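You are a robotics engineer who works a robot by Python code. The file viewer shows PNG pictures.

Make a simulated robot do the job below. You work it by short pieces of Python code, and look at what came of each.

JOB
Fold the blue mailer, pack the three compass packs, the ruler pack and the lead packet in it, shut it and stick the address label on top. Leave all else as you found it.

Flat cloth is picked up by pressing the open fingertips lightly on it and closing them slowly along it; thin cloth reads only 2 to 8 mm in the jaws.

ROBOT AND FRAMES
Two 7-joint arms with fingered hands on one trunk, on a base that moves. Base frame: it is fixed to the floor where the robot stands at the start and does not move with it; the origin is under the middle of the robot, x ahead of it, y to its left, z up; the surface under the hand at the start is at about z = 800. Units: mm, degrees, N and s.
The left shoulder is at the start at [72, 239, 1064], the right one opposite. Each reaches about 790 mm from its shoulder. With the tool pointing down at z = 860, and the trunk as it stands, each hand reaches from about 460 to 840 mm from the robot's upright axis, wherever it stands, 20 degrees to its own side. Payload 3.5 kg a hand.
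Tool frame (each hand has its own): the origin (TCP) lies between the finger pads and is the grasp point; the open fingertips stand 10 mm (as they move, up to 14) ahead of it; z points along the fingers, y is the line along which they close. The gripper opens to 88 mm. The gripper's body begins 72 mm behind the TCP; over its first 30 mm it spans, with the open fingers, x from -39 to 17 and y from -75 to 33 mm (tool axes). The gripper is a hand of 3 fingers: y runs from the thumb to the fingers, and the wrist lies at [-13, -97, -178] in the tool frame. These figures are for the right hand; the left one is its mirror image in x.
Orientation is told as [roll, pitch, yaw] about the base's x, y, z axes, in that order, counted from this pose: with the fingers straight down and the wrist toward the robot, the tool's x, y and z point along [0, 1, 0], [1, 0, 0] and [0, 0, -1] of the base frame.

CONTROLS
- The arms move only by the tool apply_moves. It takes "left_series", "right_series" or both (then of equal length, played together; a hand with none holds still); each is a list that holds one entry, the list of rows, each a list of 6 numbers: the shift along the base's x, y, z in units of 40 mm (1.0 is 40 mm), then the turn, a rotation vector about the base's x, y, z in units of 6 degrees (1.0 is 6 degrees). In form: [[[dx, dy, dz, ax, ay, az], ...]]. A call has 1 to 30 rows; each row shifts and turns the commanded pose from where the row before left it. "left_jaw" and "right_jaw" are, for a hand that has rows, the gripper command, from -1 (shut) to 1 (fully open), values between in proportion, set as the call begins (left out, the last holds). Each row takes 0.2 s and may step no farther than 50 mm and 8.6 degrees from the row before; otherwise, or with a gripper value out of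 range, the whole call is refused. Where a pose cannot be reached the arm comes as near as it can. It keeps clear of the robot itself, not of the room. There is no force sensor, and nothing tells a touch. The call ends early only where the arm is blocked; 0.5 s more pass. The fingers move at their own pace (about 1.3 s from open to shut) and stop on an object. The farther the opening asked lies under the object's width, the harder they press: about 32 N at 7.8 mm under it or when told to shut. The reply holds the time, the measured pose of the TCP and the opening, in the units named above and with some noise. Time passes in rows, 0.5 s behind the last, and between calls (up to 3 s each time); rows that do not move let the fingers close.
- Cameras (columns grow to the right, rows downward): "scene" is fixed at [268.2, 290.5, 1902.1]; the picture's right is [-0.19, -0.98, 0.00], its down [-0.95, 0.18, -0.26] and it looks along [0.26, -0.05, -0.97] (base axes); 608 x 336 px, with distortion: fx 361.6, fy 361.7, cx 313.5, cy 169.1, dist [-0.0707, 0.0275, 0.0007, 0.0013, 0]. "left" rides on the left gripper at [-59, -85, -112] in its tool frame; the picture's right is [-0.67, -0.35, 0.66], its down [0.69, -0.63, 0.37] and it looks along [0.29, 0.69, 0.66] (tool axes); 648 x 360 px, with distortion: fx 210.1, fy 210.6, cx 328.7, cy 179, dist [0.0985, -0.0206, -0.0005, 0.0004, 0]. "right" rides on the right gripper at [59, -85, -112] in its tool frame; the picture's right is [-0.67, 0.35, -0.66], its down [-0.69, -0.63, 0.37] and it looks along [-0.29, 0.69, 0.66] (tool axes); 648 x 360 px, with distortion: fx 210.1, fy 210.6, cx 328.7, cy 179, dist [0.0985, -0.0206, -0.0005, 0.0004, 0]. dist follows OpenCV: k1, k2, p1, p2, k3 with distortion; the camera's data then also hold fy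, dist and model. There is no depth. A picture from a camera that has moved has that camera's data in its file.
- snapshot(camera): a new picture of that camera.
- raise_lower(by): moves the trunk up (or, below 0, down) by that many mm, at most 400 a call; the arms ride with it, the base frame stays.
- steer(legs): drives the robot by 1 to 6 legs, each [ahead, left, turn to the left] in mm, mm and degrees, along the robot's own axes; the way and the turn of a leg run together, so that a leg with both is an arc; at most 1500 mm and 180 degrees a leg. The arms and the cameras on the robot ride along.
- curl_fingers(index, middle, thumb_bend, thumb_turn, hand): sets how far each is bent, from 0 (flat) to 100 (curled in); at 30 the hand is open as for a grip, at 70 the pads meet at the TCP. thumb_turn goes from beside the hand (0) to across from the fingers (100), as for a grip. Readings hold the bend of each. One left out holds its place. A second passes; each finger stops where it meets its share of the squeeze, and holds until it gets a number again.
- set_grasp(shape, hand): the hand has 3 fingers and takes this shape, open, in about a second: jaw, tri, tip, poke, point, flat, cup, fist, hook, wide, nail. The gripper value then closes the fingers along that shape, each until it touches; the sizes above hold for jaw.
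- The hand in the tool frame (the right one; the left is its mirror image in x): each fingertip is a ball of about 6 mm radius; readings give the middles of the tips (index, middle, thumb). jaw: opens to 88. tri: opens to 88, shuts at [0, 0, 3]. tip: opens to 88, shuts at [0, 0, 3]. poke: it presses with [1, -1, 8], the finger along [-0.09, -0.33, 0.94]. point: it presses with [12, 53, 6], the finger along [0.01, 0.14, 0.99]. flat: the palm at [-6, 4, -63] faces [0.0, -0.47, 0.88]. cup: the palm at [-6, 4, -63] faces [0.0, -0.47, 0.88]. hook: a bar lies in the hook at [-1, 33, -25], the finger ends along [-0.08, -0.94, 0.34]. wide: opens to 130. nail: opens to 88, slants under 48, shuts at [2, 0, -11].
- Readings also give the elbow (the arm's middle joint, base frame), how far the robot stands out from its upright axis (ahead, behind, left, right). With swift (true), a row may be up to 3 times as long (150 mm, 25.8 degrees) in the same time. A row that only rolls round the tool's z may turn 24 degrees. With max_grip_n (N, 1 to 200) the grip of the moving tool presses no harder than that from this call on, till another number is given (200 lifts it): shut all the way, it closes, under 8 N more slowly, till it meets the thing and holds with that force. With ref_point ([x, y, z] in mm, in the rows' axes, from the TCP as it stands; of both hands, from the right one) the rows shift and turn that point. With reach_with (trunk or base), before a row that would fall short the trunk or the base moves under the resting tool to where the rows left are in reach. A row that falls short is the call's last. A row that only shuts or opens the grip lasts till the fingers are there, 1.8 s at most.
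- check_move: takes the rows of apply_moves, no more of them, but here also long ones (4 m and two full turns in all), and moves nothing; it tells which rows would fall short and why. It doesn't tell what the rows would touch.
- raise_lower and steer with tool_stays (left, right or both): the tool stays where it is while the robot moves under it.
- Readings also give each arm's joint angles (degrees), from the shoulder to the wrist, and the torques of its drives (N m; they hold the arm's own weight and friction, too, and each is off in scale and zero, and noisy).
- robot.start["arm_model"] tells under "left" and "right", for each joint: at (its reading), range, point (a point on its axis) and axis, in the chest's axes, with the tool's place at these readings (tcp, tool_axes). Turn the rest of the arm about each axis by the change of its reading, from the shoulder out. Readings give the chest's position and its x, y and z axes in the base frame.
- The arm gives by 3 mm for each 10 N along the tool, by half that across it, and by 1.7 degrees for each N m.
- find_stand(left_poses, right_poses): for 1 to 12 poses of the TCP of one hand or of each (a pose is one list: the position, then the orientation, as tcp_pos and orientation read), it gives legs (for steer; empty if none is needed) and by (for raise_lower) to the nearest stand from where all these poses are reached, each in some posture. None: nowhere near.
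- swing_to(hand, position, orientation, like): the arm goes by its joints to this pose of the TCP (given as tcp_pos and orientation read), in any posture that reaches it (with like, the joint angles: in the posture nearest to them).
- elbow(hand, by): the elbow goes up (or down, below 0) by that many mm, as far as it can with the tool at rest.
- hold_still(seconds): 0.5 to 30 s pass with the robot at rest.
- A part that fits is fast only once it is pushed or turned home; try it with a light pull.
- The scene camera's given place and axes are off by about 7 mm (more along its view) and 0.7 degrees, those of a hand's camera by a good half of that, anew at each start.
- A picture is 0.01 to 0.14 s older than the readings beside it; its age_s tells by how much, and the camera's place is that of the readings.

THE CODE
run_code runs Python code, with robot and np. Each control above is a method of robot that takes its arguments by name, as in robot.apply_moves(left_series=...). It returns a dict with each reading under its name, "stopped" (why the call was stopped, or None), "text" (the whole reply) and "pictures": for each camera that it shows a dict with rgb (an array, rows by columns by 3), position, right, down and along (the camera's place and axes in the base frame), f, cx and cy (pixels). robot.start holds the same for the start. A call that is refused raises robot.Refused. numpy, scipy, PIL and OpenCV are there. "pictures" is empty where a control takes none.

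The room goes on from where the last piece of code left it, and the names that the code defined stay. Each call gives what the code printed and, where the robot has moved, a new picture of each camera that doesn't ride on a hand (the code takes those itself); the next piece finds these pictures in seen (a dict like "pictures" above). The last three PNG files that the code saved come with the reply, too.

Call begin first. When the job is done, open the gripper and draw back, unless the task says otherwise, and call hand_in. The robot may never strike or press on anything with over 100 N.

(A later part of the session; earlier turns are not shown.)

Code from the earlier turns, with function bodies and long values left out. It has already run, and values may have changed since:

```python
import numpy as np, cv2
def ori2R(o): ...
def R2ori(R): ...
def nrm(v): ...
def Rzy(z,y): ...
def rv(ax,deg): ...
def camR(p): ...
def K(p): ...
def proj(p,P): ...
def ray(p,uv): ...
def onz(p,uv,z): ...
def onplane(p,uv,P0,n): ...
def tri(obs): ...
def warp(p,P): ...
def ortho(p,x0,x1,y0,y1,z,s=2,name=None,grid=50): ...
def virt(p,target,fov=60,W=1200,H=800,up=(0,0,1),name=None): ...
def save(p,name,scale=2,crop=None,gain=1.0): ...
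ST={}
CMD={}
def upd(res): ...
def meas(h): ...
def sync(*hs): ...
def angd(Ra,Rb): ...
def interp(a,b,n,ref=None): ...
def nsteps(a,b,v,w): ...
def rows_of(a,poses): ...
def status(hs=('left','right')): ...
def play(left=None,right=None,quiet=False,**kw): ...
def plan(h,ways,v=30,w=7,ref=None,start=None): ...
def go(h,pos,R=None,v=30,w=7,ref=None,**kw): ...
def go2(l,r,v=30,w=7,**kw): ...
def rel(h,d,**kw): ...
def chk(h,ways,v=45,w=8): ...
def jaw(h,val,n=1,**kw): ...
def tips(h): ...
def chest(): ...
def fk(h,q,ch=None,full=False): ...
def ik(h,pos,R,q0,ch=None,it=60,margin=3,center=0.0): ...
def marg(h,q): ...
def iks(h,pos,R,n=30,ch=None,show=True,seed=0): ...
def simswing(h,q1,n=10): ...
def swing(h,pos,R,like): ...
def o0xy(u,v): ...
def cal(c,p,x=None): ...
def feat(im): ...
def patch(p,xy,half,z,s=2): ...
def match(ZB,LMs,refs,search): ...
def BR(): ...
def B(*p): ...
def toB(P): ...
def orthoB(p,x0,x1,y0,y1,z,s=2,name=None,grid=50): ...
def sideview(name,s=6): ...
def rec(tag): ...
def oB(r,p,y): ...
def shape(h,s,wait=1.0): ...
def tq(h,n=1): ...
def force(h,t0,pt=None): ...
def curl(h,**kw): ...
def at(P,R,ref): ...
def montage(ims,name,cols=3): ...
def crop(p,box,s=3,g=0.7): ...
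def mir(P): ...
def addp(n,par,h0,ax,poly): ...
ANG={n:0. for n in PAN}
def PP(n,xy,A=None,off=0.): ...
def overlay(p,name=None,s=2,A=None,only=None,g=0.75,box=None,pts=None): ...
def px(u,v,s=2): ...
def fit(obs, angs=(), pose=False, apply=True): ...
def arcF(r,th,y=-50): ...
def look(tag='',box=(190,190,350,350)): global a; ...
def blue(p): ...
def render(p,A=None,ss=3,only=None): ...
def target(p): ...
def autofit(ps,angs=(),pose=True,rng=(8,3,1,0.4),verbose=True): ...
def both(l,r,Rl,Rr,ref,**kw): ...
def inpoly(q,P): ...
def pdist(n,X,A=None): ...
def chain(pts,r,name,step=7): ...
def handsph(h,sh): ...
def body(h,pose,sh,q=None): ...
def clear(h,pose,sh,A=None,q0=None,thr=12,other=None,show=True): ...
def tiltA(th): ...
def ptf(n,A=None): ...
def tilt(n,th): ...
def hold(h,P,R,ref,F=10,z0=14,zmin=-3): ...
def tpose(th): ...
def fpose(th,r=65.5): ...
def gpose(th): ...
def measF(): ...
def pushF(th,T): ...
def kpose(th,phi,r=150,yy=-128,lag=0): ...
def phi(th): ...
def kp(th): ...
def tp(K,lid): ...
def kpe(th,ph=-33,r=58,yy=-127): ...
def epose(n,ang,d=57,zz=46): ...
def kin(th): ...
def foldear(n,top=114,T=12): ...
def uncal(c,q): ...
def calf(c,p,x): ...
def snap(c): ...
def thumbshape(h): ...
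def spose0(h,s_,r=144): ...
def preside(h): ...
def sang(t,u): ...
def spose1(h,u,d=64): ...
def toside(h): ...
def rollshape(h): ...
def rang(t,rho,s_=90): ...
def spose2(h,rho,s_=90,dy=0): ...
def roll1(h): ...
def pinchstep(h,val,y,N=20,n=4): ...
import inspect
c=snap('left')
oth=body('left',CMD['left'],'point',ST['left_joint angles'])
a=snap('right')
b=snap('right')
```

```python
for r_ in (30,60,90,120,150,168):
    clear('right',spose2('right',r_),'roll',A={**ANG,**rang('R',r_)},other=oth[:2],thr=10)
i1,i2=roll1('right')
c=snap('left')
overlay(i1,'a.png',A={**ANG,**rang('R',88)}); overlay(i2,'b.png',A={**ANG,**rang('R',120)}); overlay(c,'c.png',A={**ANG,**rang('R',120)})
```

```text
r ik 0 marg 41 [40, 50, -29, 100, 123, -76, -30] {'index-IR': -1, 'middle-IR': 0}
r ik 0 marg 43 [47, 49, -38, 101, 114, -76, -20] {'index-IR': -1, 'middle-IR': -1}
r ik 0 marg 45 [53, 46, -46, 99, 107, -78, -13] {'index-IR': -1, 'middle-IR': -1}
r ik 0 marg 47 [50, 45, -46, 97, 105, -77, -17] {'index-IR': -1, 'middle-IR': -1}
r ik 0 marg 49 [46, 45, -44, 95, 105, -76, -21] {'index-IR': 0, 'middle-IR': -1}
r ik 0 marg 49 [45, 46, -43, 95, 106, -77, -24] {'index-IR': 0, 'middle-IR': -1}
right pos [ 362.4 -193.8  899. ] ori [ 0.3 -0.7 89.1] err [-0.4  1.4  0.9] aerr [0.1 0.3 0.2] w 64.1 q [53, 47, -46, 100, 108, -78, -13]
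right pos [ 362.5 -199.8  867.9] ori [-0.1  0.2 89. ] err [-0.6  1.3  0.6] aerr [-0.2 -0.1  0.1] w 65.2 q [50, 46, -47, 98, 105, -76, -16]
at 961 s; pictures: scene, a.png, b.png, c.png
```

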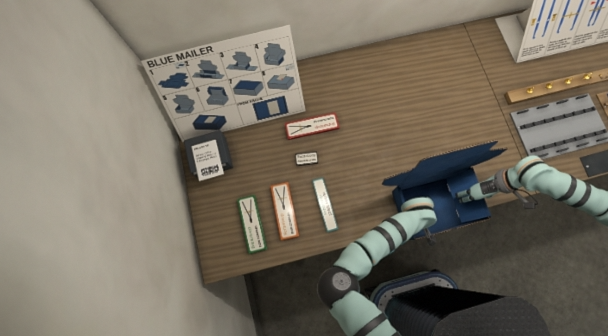

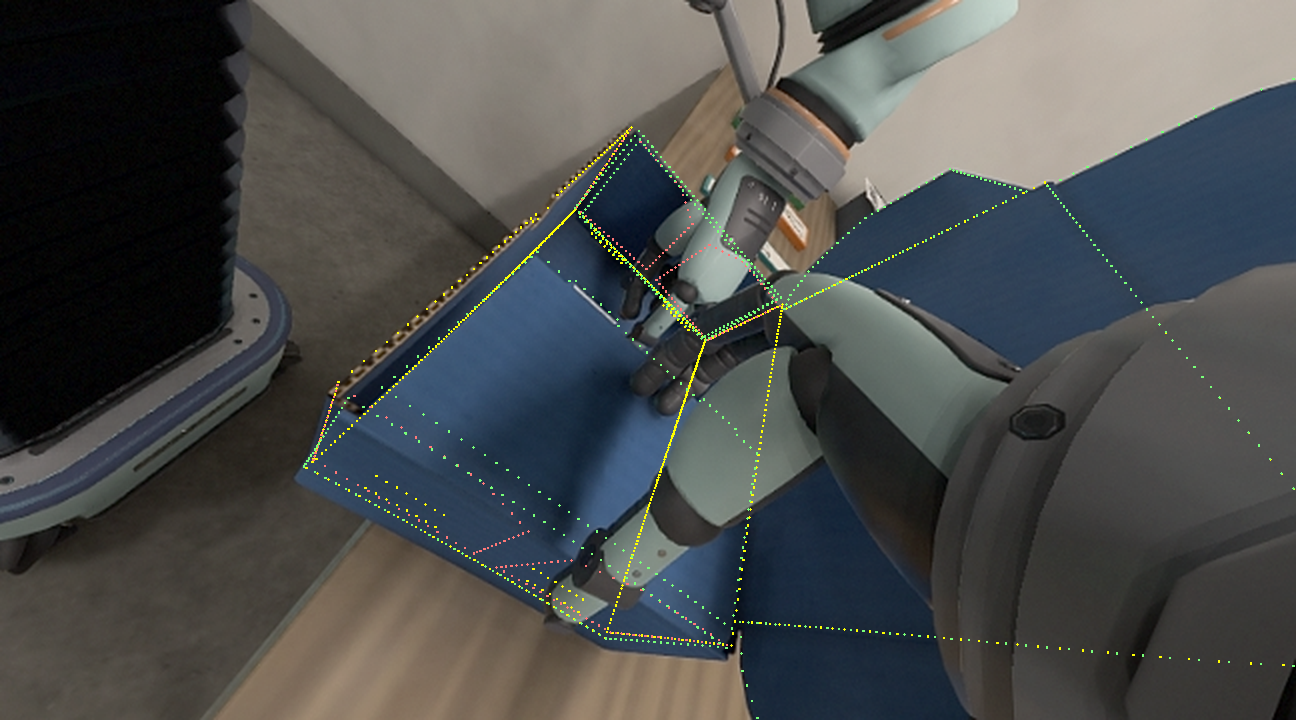

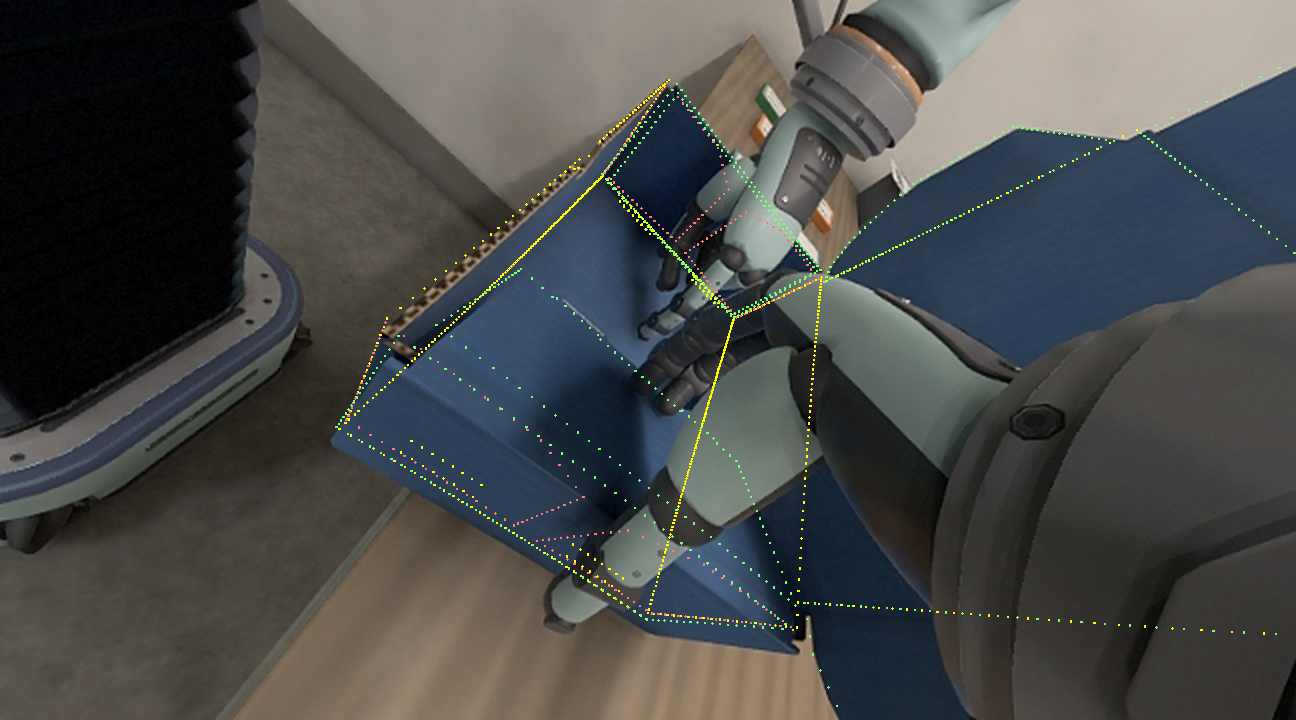

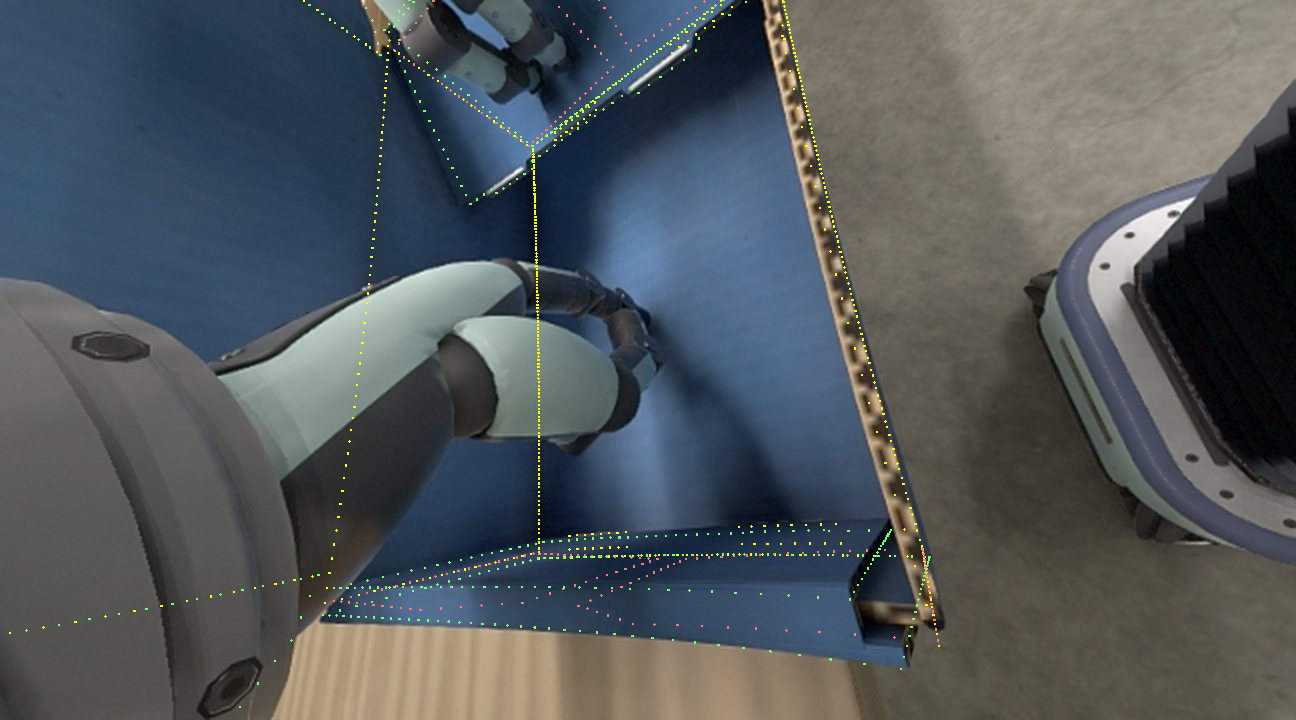

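```python
t0=tq('right'); ims=[]
play(right=[spose2('right',r) for r in np.arange(121,150.1,1.5)]); print(force('right',t0))
c1=snap('left')
play(right=[spose2('right',r) for r in np.arange(151,166.1,1.0)]); print(force('right',t0), ST['right_bend'], toB(tips('right')).round(1))
c=snap('left'); a=snap('right')
overlay(c1,'a.png',A={**ANG,**rang('R',150)}); overlay(a,'b.png',A={**ANG,**rang('R',166)}); overlay(c,'c.png',A={**ANG,**rang('R',166)})
```

```text
right pos [ 362.5 -216.4  847.6] ori [ 0.   0.2 89.1] err [-1.5  2.4  0.6] aerr [-0.2  0.   0.2] w 66.3 q [47, 47, -46, 96, 105, -75, -21]
[-1.5  1.   0.7]
right pos [ 364.1 -229.6  841.8] ori [ 0.   0.3 89. ] err [-0.5  1.9  1. ] aerr [-0.3  0.   0.1] w 66.8 q [46, 48, -46, 96, 106, -74, -23]
[-0.6  2.1 -0.9] [52.0, 51.0, 24.0, 100.0] [[  -7.1  -89.5   37.6]
 [   6.7  -88.8   37.2]
 [  -2.8 -170.6   43.1]]
at 969 s; pictures: scene, a.png, b.png, c.png
```

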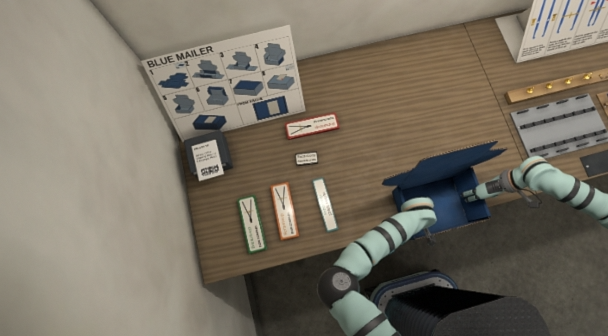

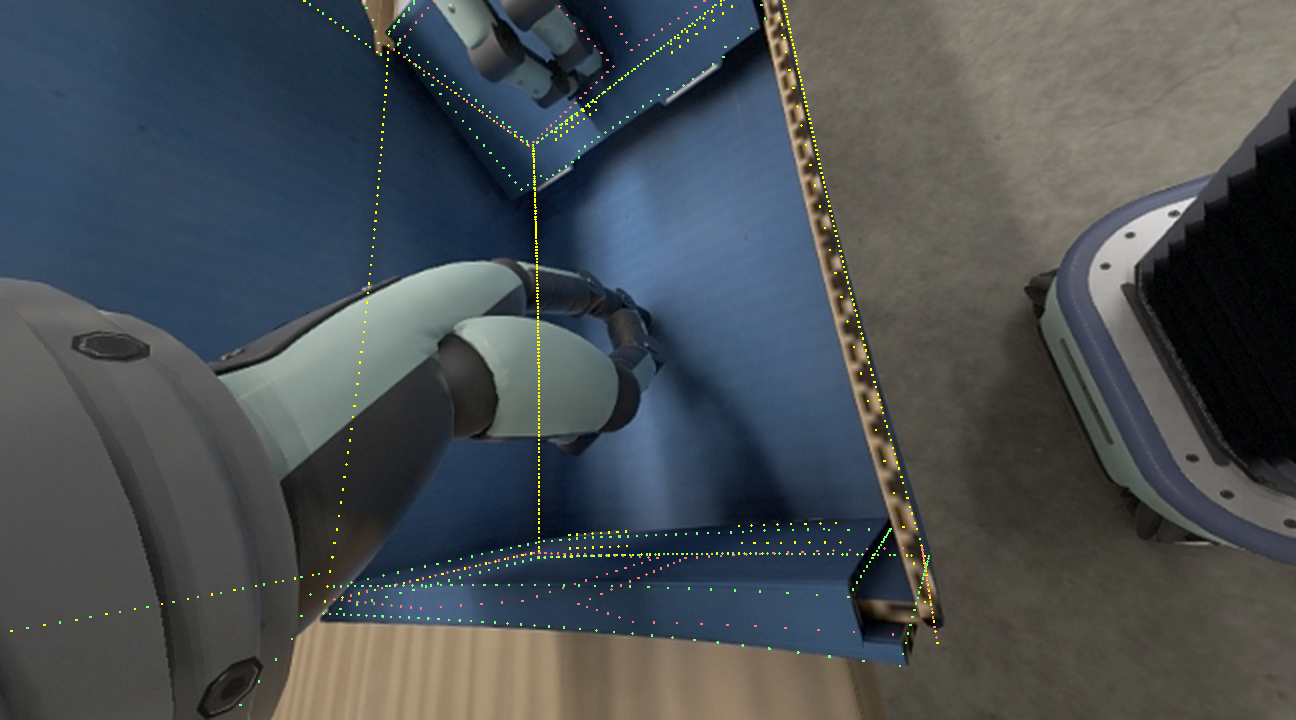

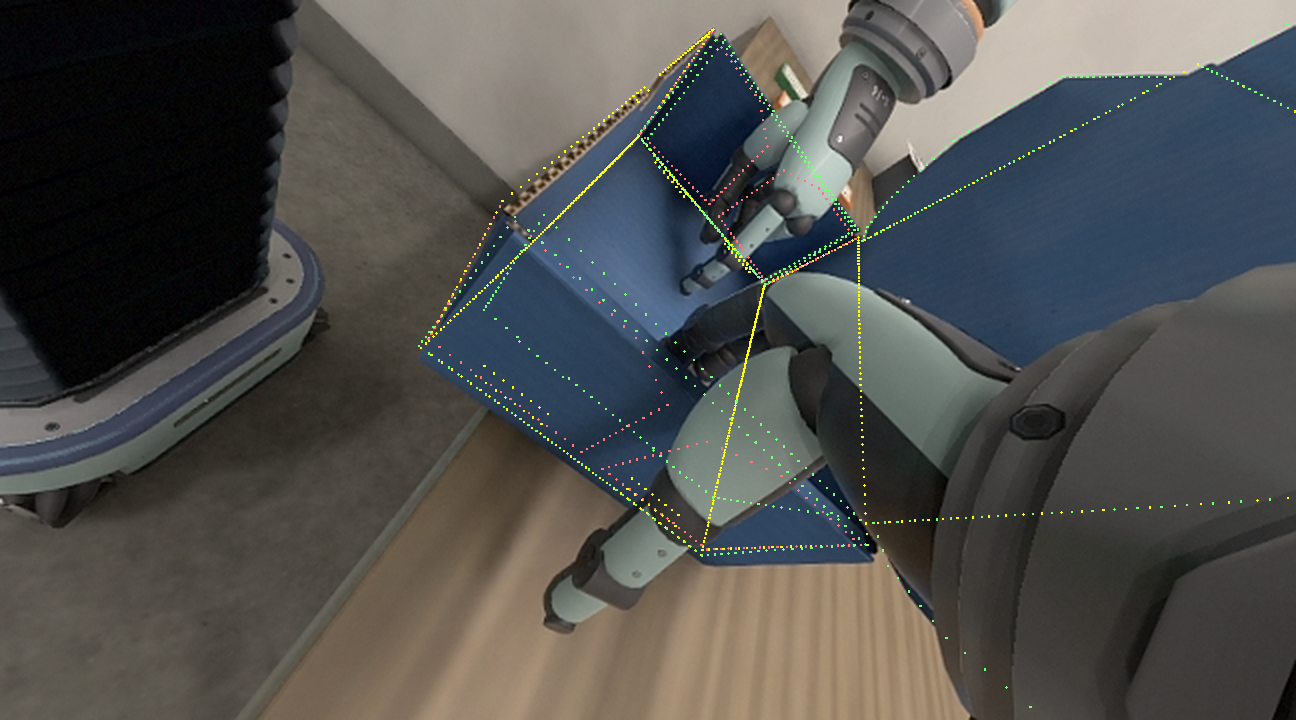

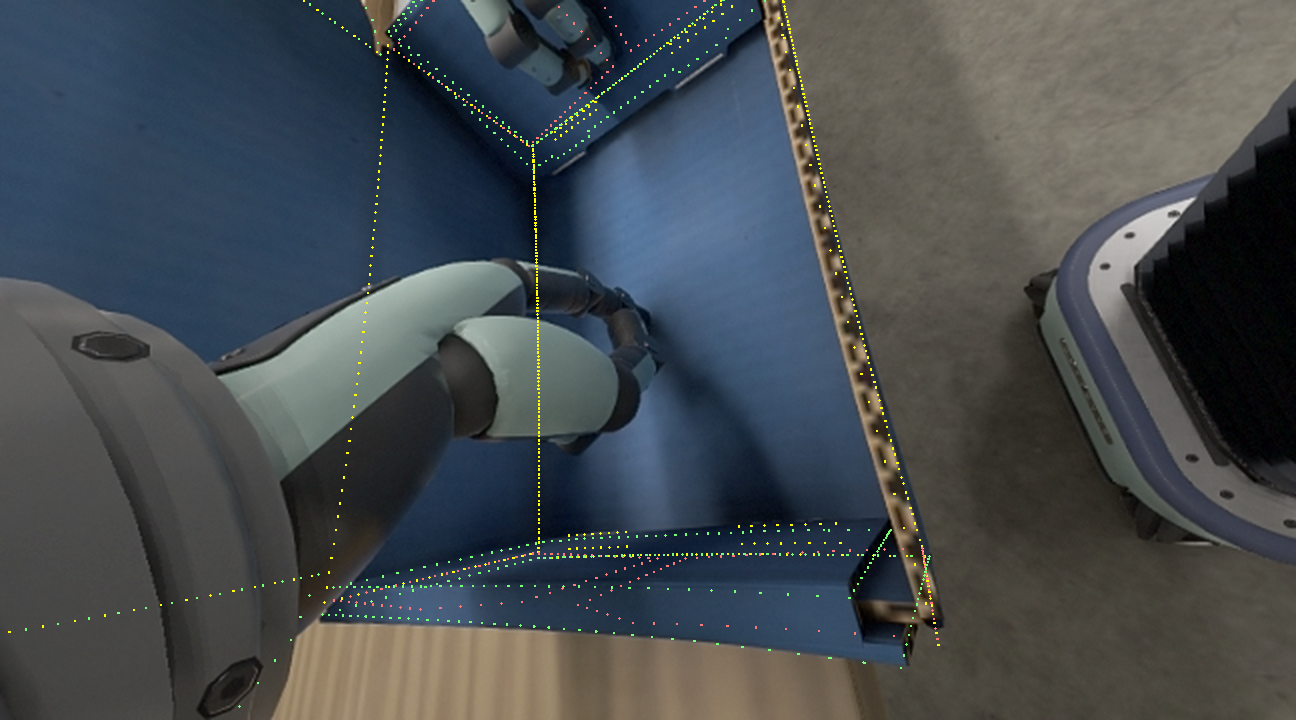

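```python
go('right',B(0,-112,31),oB(0,0,88),v=4)
t0=tq('right'); ims=[]
pinchstep('right',-0.5,112); pinchstep('right',-0.75,113); pinchstep('right',-1,114.5)
upd(robot.hold_still(seconds=3)); c=pinchstep('right',-1,115)
montage(ims,'a.png',2); overlay(c,'c.png',A={**ANG,**rang('R',180)})
```

```text
right pos [ 365.6 -224.6  831.5] ori [ 0.3  0.1 90.9] err [-2.4  1.2  0.5] aerr [-0.1  0.3  0. ] w 65.7 q [46, 46, -46, 93, 107, -75, -26]
-0.5 112 23.1 [[-5.9, -91.1, 26.5], [7.9, -91.2, 27.7], [-1.8, -126.6, 28.5]] [ 0.4  2.1 -0.1]
-0.75 113 20.3 [[-4.3, -95.1, 29.2], [8.6, -95.1, 29.4], [-2.2, -124.2, 30.3]] [-0.5  1.   0.8]
-1 114.5 19.1 [[-5.5, -98.4, 28.1], [7.1, -96.8, 29.3], [-2.1, -125.7, 30.7]] [-0.4  2.1 -1.3]
-1 115 17.9 [[-4.5, -101.7, 29.6], [8.3, -101.2, 29.2], [-1.0, -125.3, 29.8]] [-1.7  0.1 -1.7]
at 980 s; pictures: scene, a.png, c.png
```

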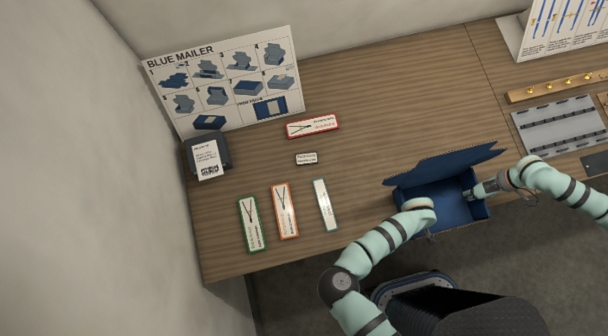

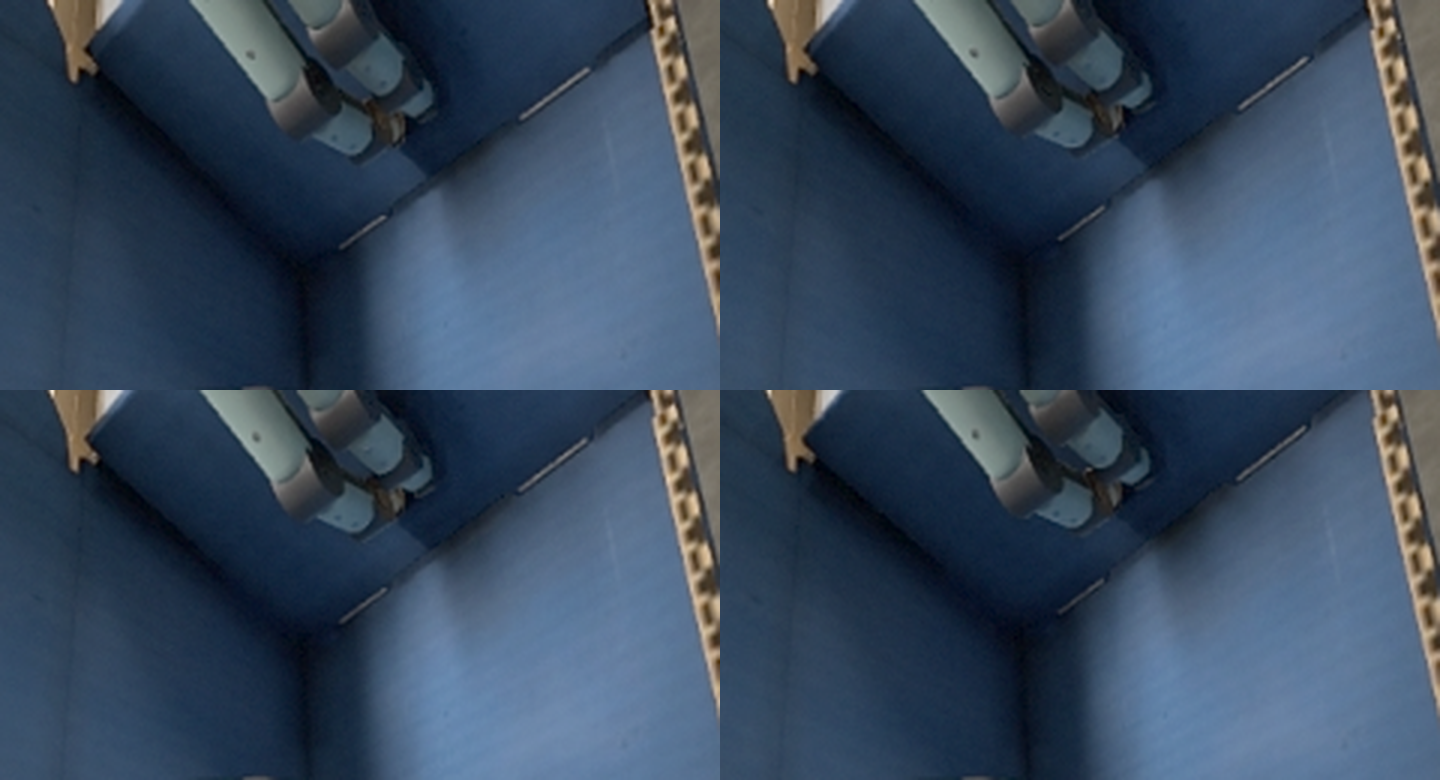

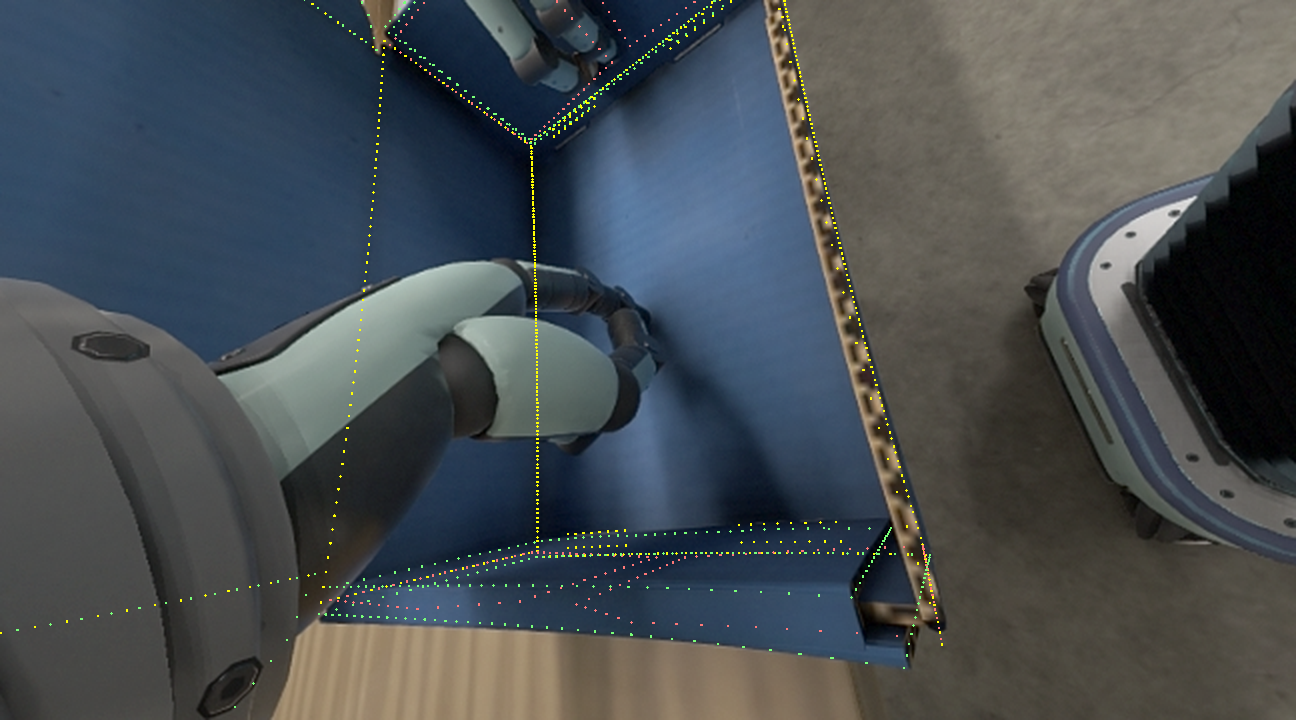

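```python
ims=[]
for k in range(2):
    upd(robot.hold_still(seconds=3)); c=pinchstep('right',-1,115)
montage(ims,'a.png',2)
```

```text
-1 115 7.6 [[-10.2, -109.0, 29.8], [9.2, -107.4, 29.0], [-1.7, -124.9, 31.3]] [ 3.1 -2.4 -1.5]
-1 115 7.8 [[-8.3, -109.3, 29.1], [10.3, -107.1, 30.7], [-2.1, -124.7, 31.0]] [ 1.7 -3.  -1.3]
at 988 s; pictures: scene, a.png
```

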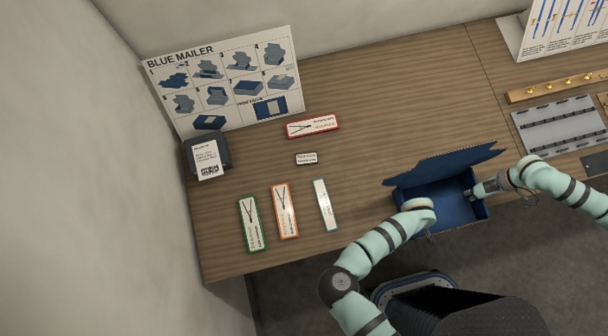

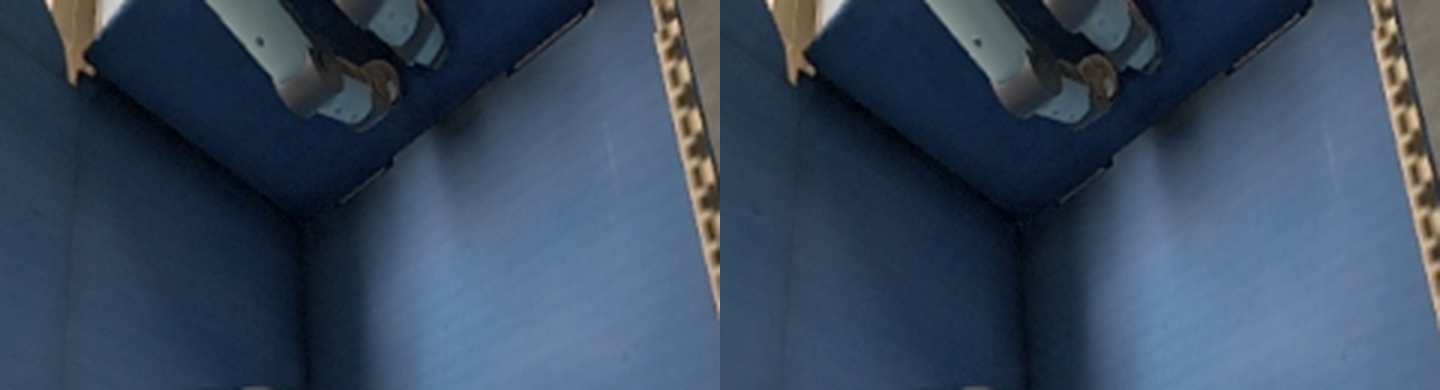

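```python
ims=[]
upd(robot.hold_still(seconds=12))
pinchstep('right',0,115.5,n=5)
go('right',CMD['right'][0]+[0,0,90],max_grip_n=200)
ANG.update(rang('R',180))
upd(robot.hold_still(seconds=3))
c=snap('left'); ims.append(crop(c,(165,0,405,130),3))
a=snap('right')
montage(ims,'a.png',2); overlay(a,'b.png'); overlay(c,'c.png')
```

```text
0 115.5 43.5 [[-4.5, -84.7, 26.6], [8.9, -85.1, 27.7], [-0.8, -141.0, 28.2]] [ 0.3 -1.1 -1.1]
right pos [ 366.9 -227.9  920.9] ori [ 0.   0.1 90.9] err [-1.3  1.4 -0.1] aerr [-0.1 -0.   0. ] w 43.5 q [54, 53, -45, 101, 116, -81, -16]
at 1006 s; pictures: scene, a.png, b.png, c.png
```

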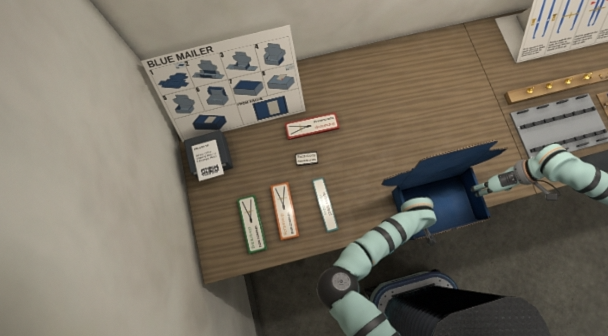

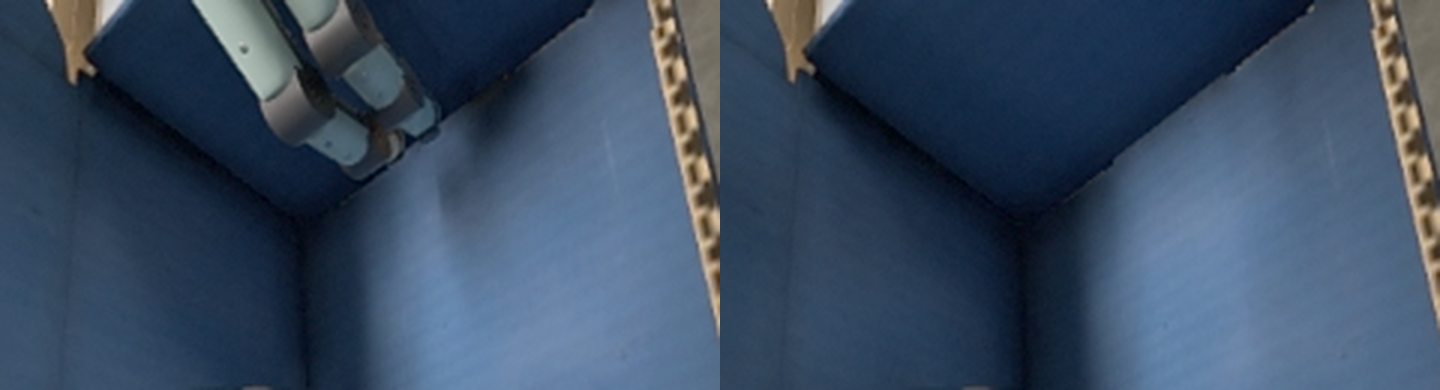

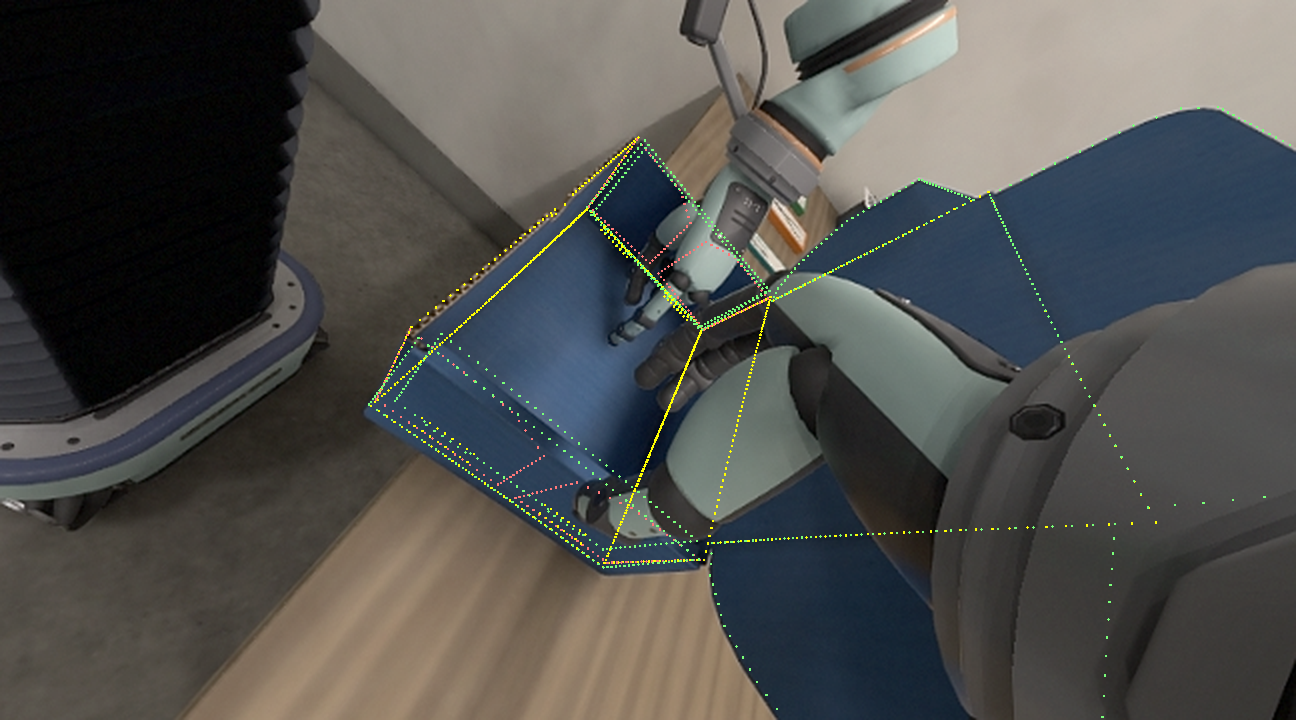

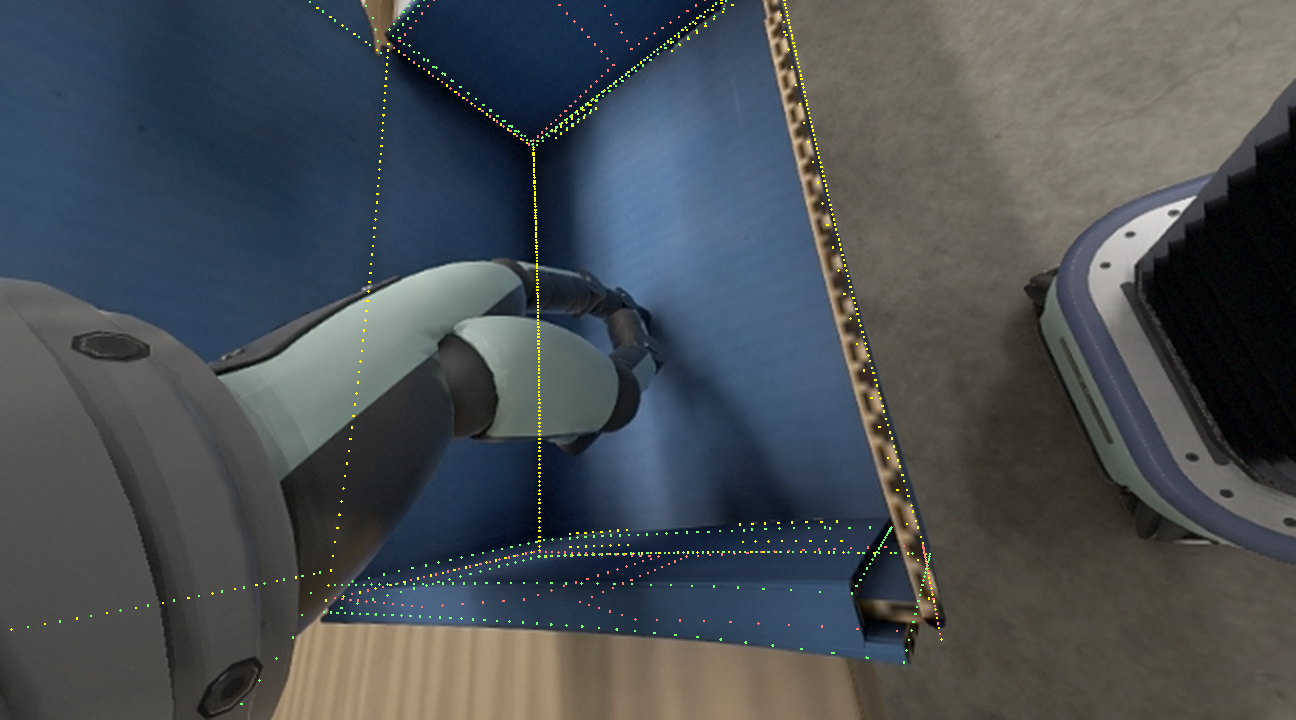

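```python
go('left',CMD['left'][0]+[0,0,25],v=10,quiet=True)
go('left',CMD['left'][0]+[0,0,110],quiet=True)
both((B(0,230,190),oB(0,15,-70)),(B(0,-230,190),oB(0,15,70))) if False else None
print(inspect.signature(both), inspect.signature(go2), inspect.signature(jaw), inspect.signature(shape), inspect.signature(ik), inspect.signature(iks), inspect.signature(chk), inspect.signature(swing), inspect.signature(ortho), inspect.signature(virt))
go('left',B(0,230,190),oB(0,15,-70)); go('right',B(0,-230,190),oB(0,15,70))
shape('left','jaw',1.5); shape('right','jaw',1.5)
a=snap('left'); b=snap('right'); s=snap('scene')
autofit([a,b,s],['F','K','lid','SL','SR','T'],rng=(2,1,0.4))
overlay(a,'a.png'); overlay(b,'b.png')
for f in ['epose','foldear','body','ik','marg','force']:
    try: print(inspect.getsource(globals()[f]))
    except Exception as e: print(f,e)
```

```text
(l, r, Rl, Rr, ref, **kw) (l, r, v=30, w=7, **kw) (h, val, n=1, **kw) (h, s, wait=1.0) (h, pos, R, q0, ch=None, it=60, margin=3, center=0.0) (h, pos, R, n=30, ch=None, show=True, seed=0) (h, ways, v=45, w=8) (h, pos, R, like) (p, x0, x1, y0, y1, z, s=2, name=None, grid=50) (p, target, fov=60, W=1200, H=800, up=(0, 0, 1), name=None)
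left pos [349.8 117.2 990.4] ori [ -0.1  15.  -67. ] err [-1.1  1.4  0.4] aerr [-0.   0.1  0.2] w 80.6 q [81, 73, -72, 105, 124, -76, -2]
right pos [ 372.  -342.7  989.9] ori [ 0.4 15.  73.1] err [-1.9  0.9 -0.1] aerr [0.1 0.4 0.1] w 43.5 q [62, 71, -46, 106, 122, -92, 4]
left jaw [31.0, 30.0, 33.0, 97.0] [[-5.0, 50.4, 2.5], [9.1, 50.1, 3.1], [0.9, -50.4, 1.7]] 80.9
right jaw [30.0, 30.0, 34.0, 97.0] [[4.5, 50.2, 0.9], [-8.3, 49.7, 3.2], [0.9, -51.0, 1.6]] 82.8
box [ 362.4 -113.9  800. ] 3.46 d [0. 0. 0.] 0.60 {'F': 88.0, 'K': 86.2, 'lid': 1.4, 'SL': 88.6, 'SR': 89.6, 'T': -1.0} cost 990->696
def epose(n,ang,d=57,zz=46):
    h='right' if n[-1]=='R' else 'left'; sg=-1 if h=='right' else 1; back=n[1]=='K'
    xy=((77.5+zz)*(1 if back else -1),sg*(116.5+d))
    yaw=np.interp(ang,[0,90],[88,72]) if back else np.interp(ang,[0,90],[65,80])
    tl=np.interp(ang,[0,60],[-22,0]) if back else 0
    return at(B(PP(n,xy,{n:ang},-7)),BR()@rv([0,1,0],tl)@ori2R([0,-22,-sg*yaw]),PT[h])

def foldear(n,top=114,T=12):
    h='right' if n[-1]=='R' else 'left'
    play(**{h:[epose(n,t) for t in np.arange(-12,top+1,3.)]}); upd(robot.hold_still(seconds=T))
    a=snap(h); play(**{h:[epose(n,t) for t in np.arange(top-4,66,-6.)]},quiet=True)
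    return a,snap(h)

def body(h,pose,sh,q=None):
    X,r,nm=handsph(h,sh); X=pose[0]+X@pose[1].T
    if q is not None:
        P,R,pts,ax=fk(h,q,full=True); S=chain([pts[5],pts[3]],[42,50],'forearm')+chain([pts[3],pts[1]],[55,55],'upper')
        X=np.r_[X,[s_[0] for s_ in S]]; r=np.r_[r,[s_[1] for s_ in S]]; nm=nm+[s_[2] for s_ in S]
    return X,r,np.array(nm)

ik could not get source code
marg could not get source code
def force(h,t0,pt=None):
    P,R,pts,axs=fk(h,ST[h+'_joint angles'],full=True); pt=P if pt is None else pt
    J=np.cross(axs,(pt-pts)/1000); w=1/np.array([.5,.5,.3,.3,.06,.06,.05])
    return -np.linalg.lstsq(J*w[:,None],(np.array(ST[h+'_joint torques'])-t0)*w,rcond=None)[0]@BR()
at 1020 s; pictures: scene, a.png, b.png
```

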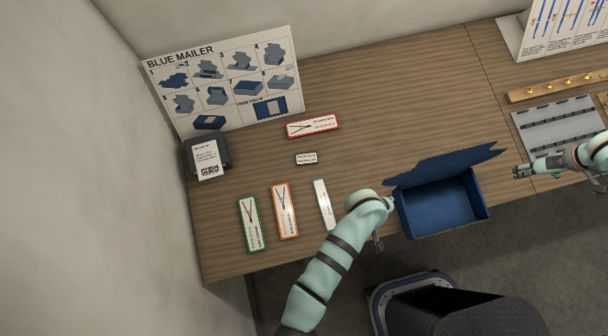

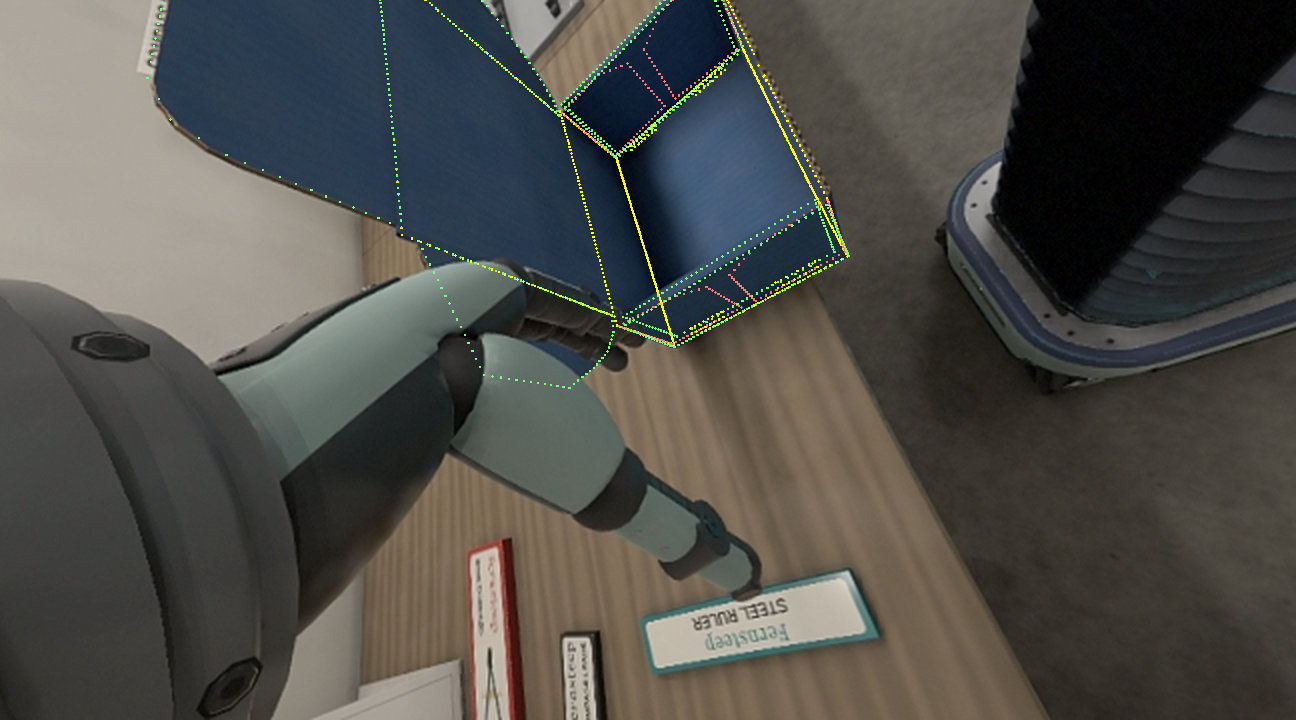

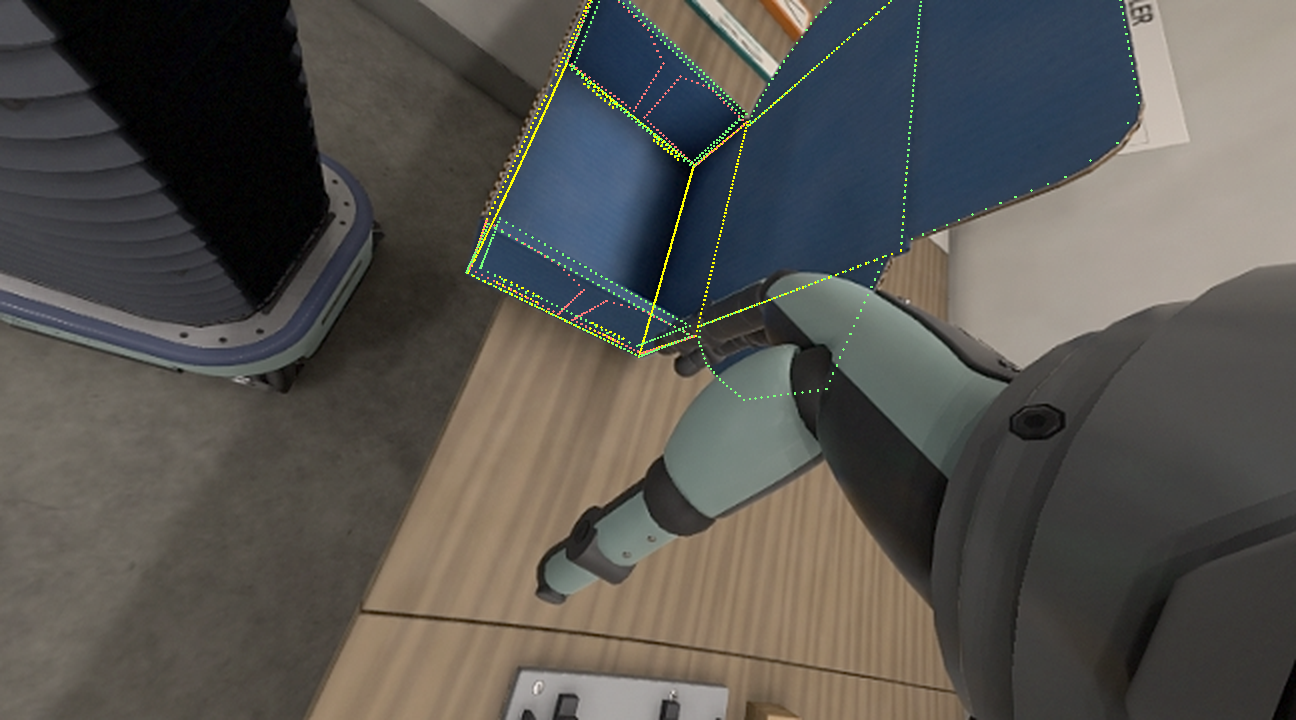

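```python
LP=lambda z:(B(-5,116,z),oB(0,0,-89)); RP=lambda z:(B(-5,-116.5,z),oB(0,0,89))
for h,P in (('left',LP),('right',RP)):
    for z in (130,45): clear(h,P(z),'j35',thr=10)
go2((B(-10,190,150),oB(0,8,-80)),(B(-10,-190,150),oB(0,8,80)),left_jaw=0,right_jaw=0,quiet=True)
go2(LP(115),RP(115),quiet=True)
go2(LP(48),RP(48),v=15)
play(left=[CMD['left']]*8,right=[CMD['right']]*8,left_jaw=-1,right_jaw=-1,max_grip_n=9)
print(toB(tips('left')).round(1),toB(tips('right')).round(1))
a=snap('left'); b=snap('right'); overlay(a,'a.png'); overlay(b,'b.png')
```

```text
l ik 0 marg 43 [68, 56, -64, 100, 121, -67, -22] {}
l ik 0 marg 50 [60, 50, -66, 93, 114, -61, -31] {}
r ik 0 marg 43 [54, 53, -43, 101, 117, -83, -17] {}
r ik 0 marg 50 [47, 47, -45, 94, 109, -78, -26] {}
left pos [349.    3.5 848.2] ori [ -0.3   0.4 -85.3] err [-1.4  1.9  0.2] aerr [0.4 0.3 0.2] w 42.6 q [63, 52, -69, 95, 115, -58, -30]
right pos [ 363.9 -230.4  846.8] ori [ 0.4  0.1 92.4] err [-0.5  0.1 -1.2] aerr [-0.1  0.4 -0.1] w 43.6 q [47, 48, -46, 96, 110, -77, -26]
left pos [348.9   3.5 848.1] ori [ -0.3   0.4 -85.4] err [-1.5  1.9  0.1] aerr [0.4 0.3 0.1] w 10.0 q [63, 52, -69, 95, 115, -58, -30]
right pos [ 363.7 -230.7  846.4] ori [ 0.4  0.1 92.4] err [-0.7 -0.2 -1.6] aerr [-0.1  0.4 -0.1] w 5.2 q [47, 48, -46, 96, 110, -77, -26]
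[[-11.3 106.2  45. ]
 [  3.7 105.7  44.7]
 [ -6.6 124.7  45.9]] [[ -10.8 -108.3   42.1]
 [   3.  -106.9   43.5]
 [  -5.6 -125.4   44.4]]
at 1030 s; pictures: scene, a.png, b.png
```

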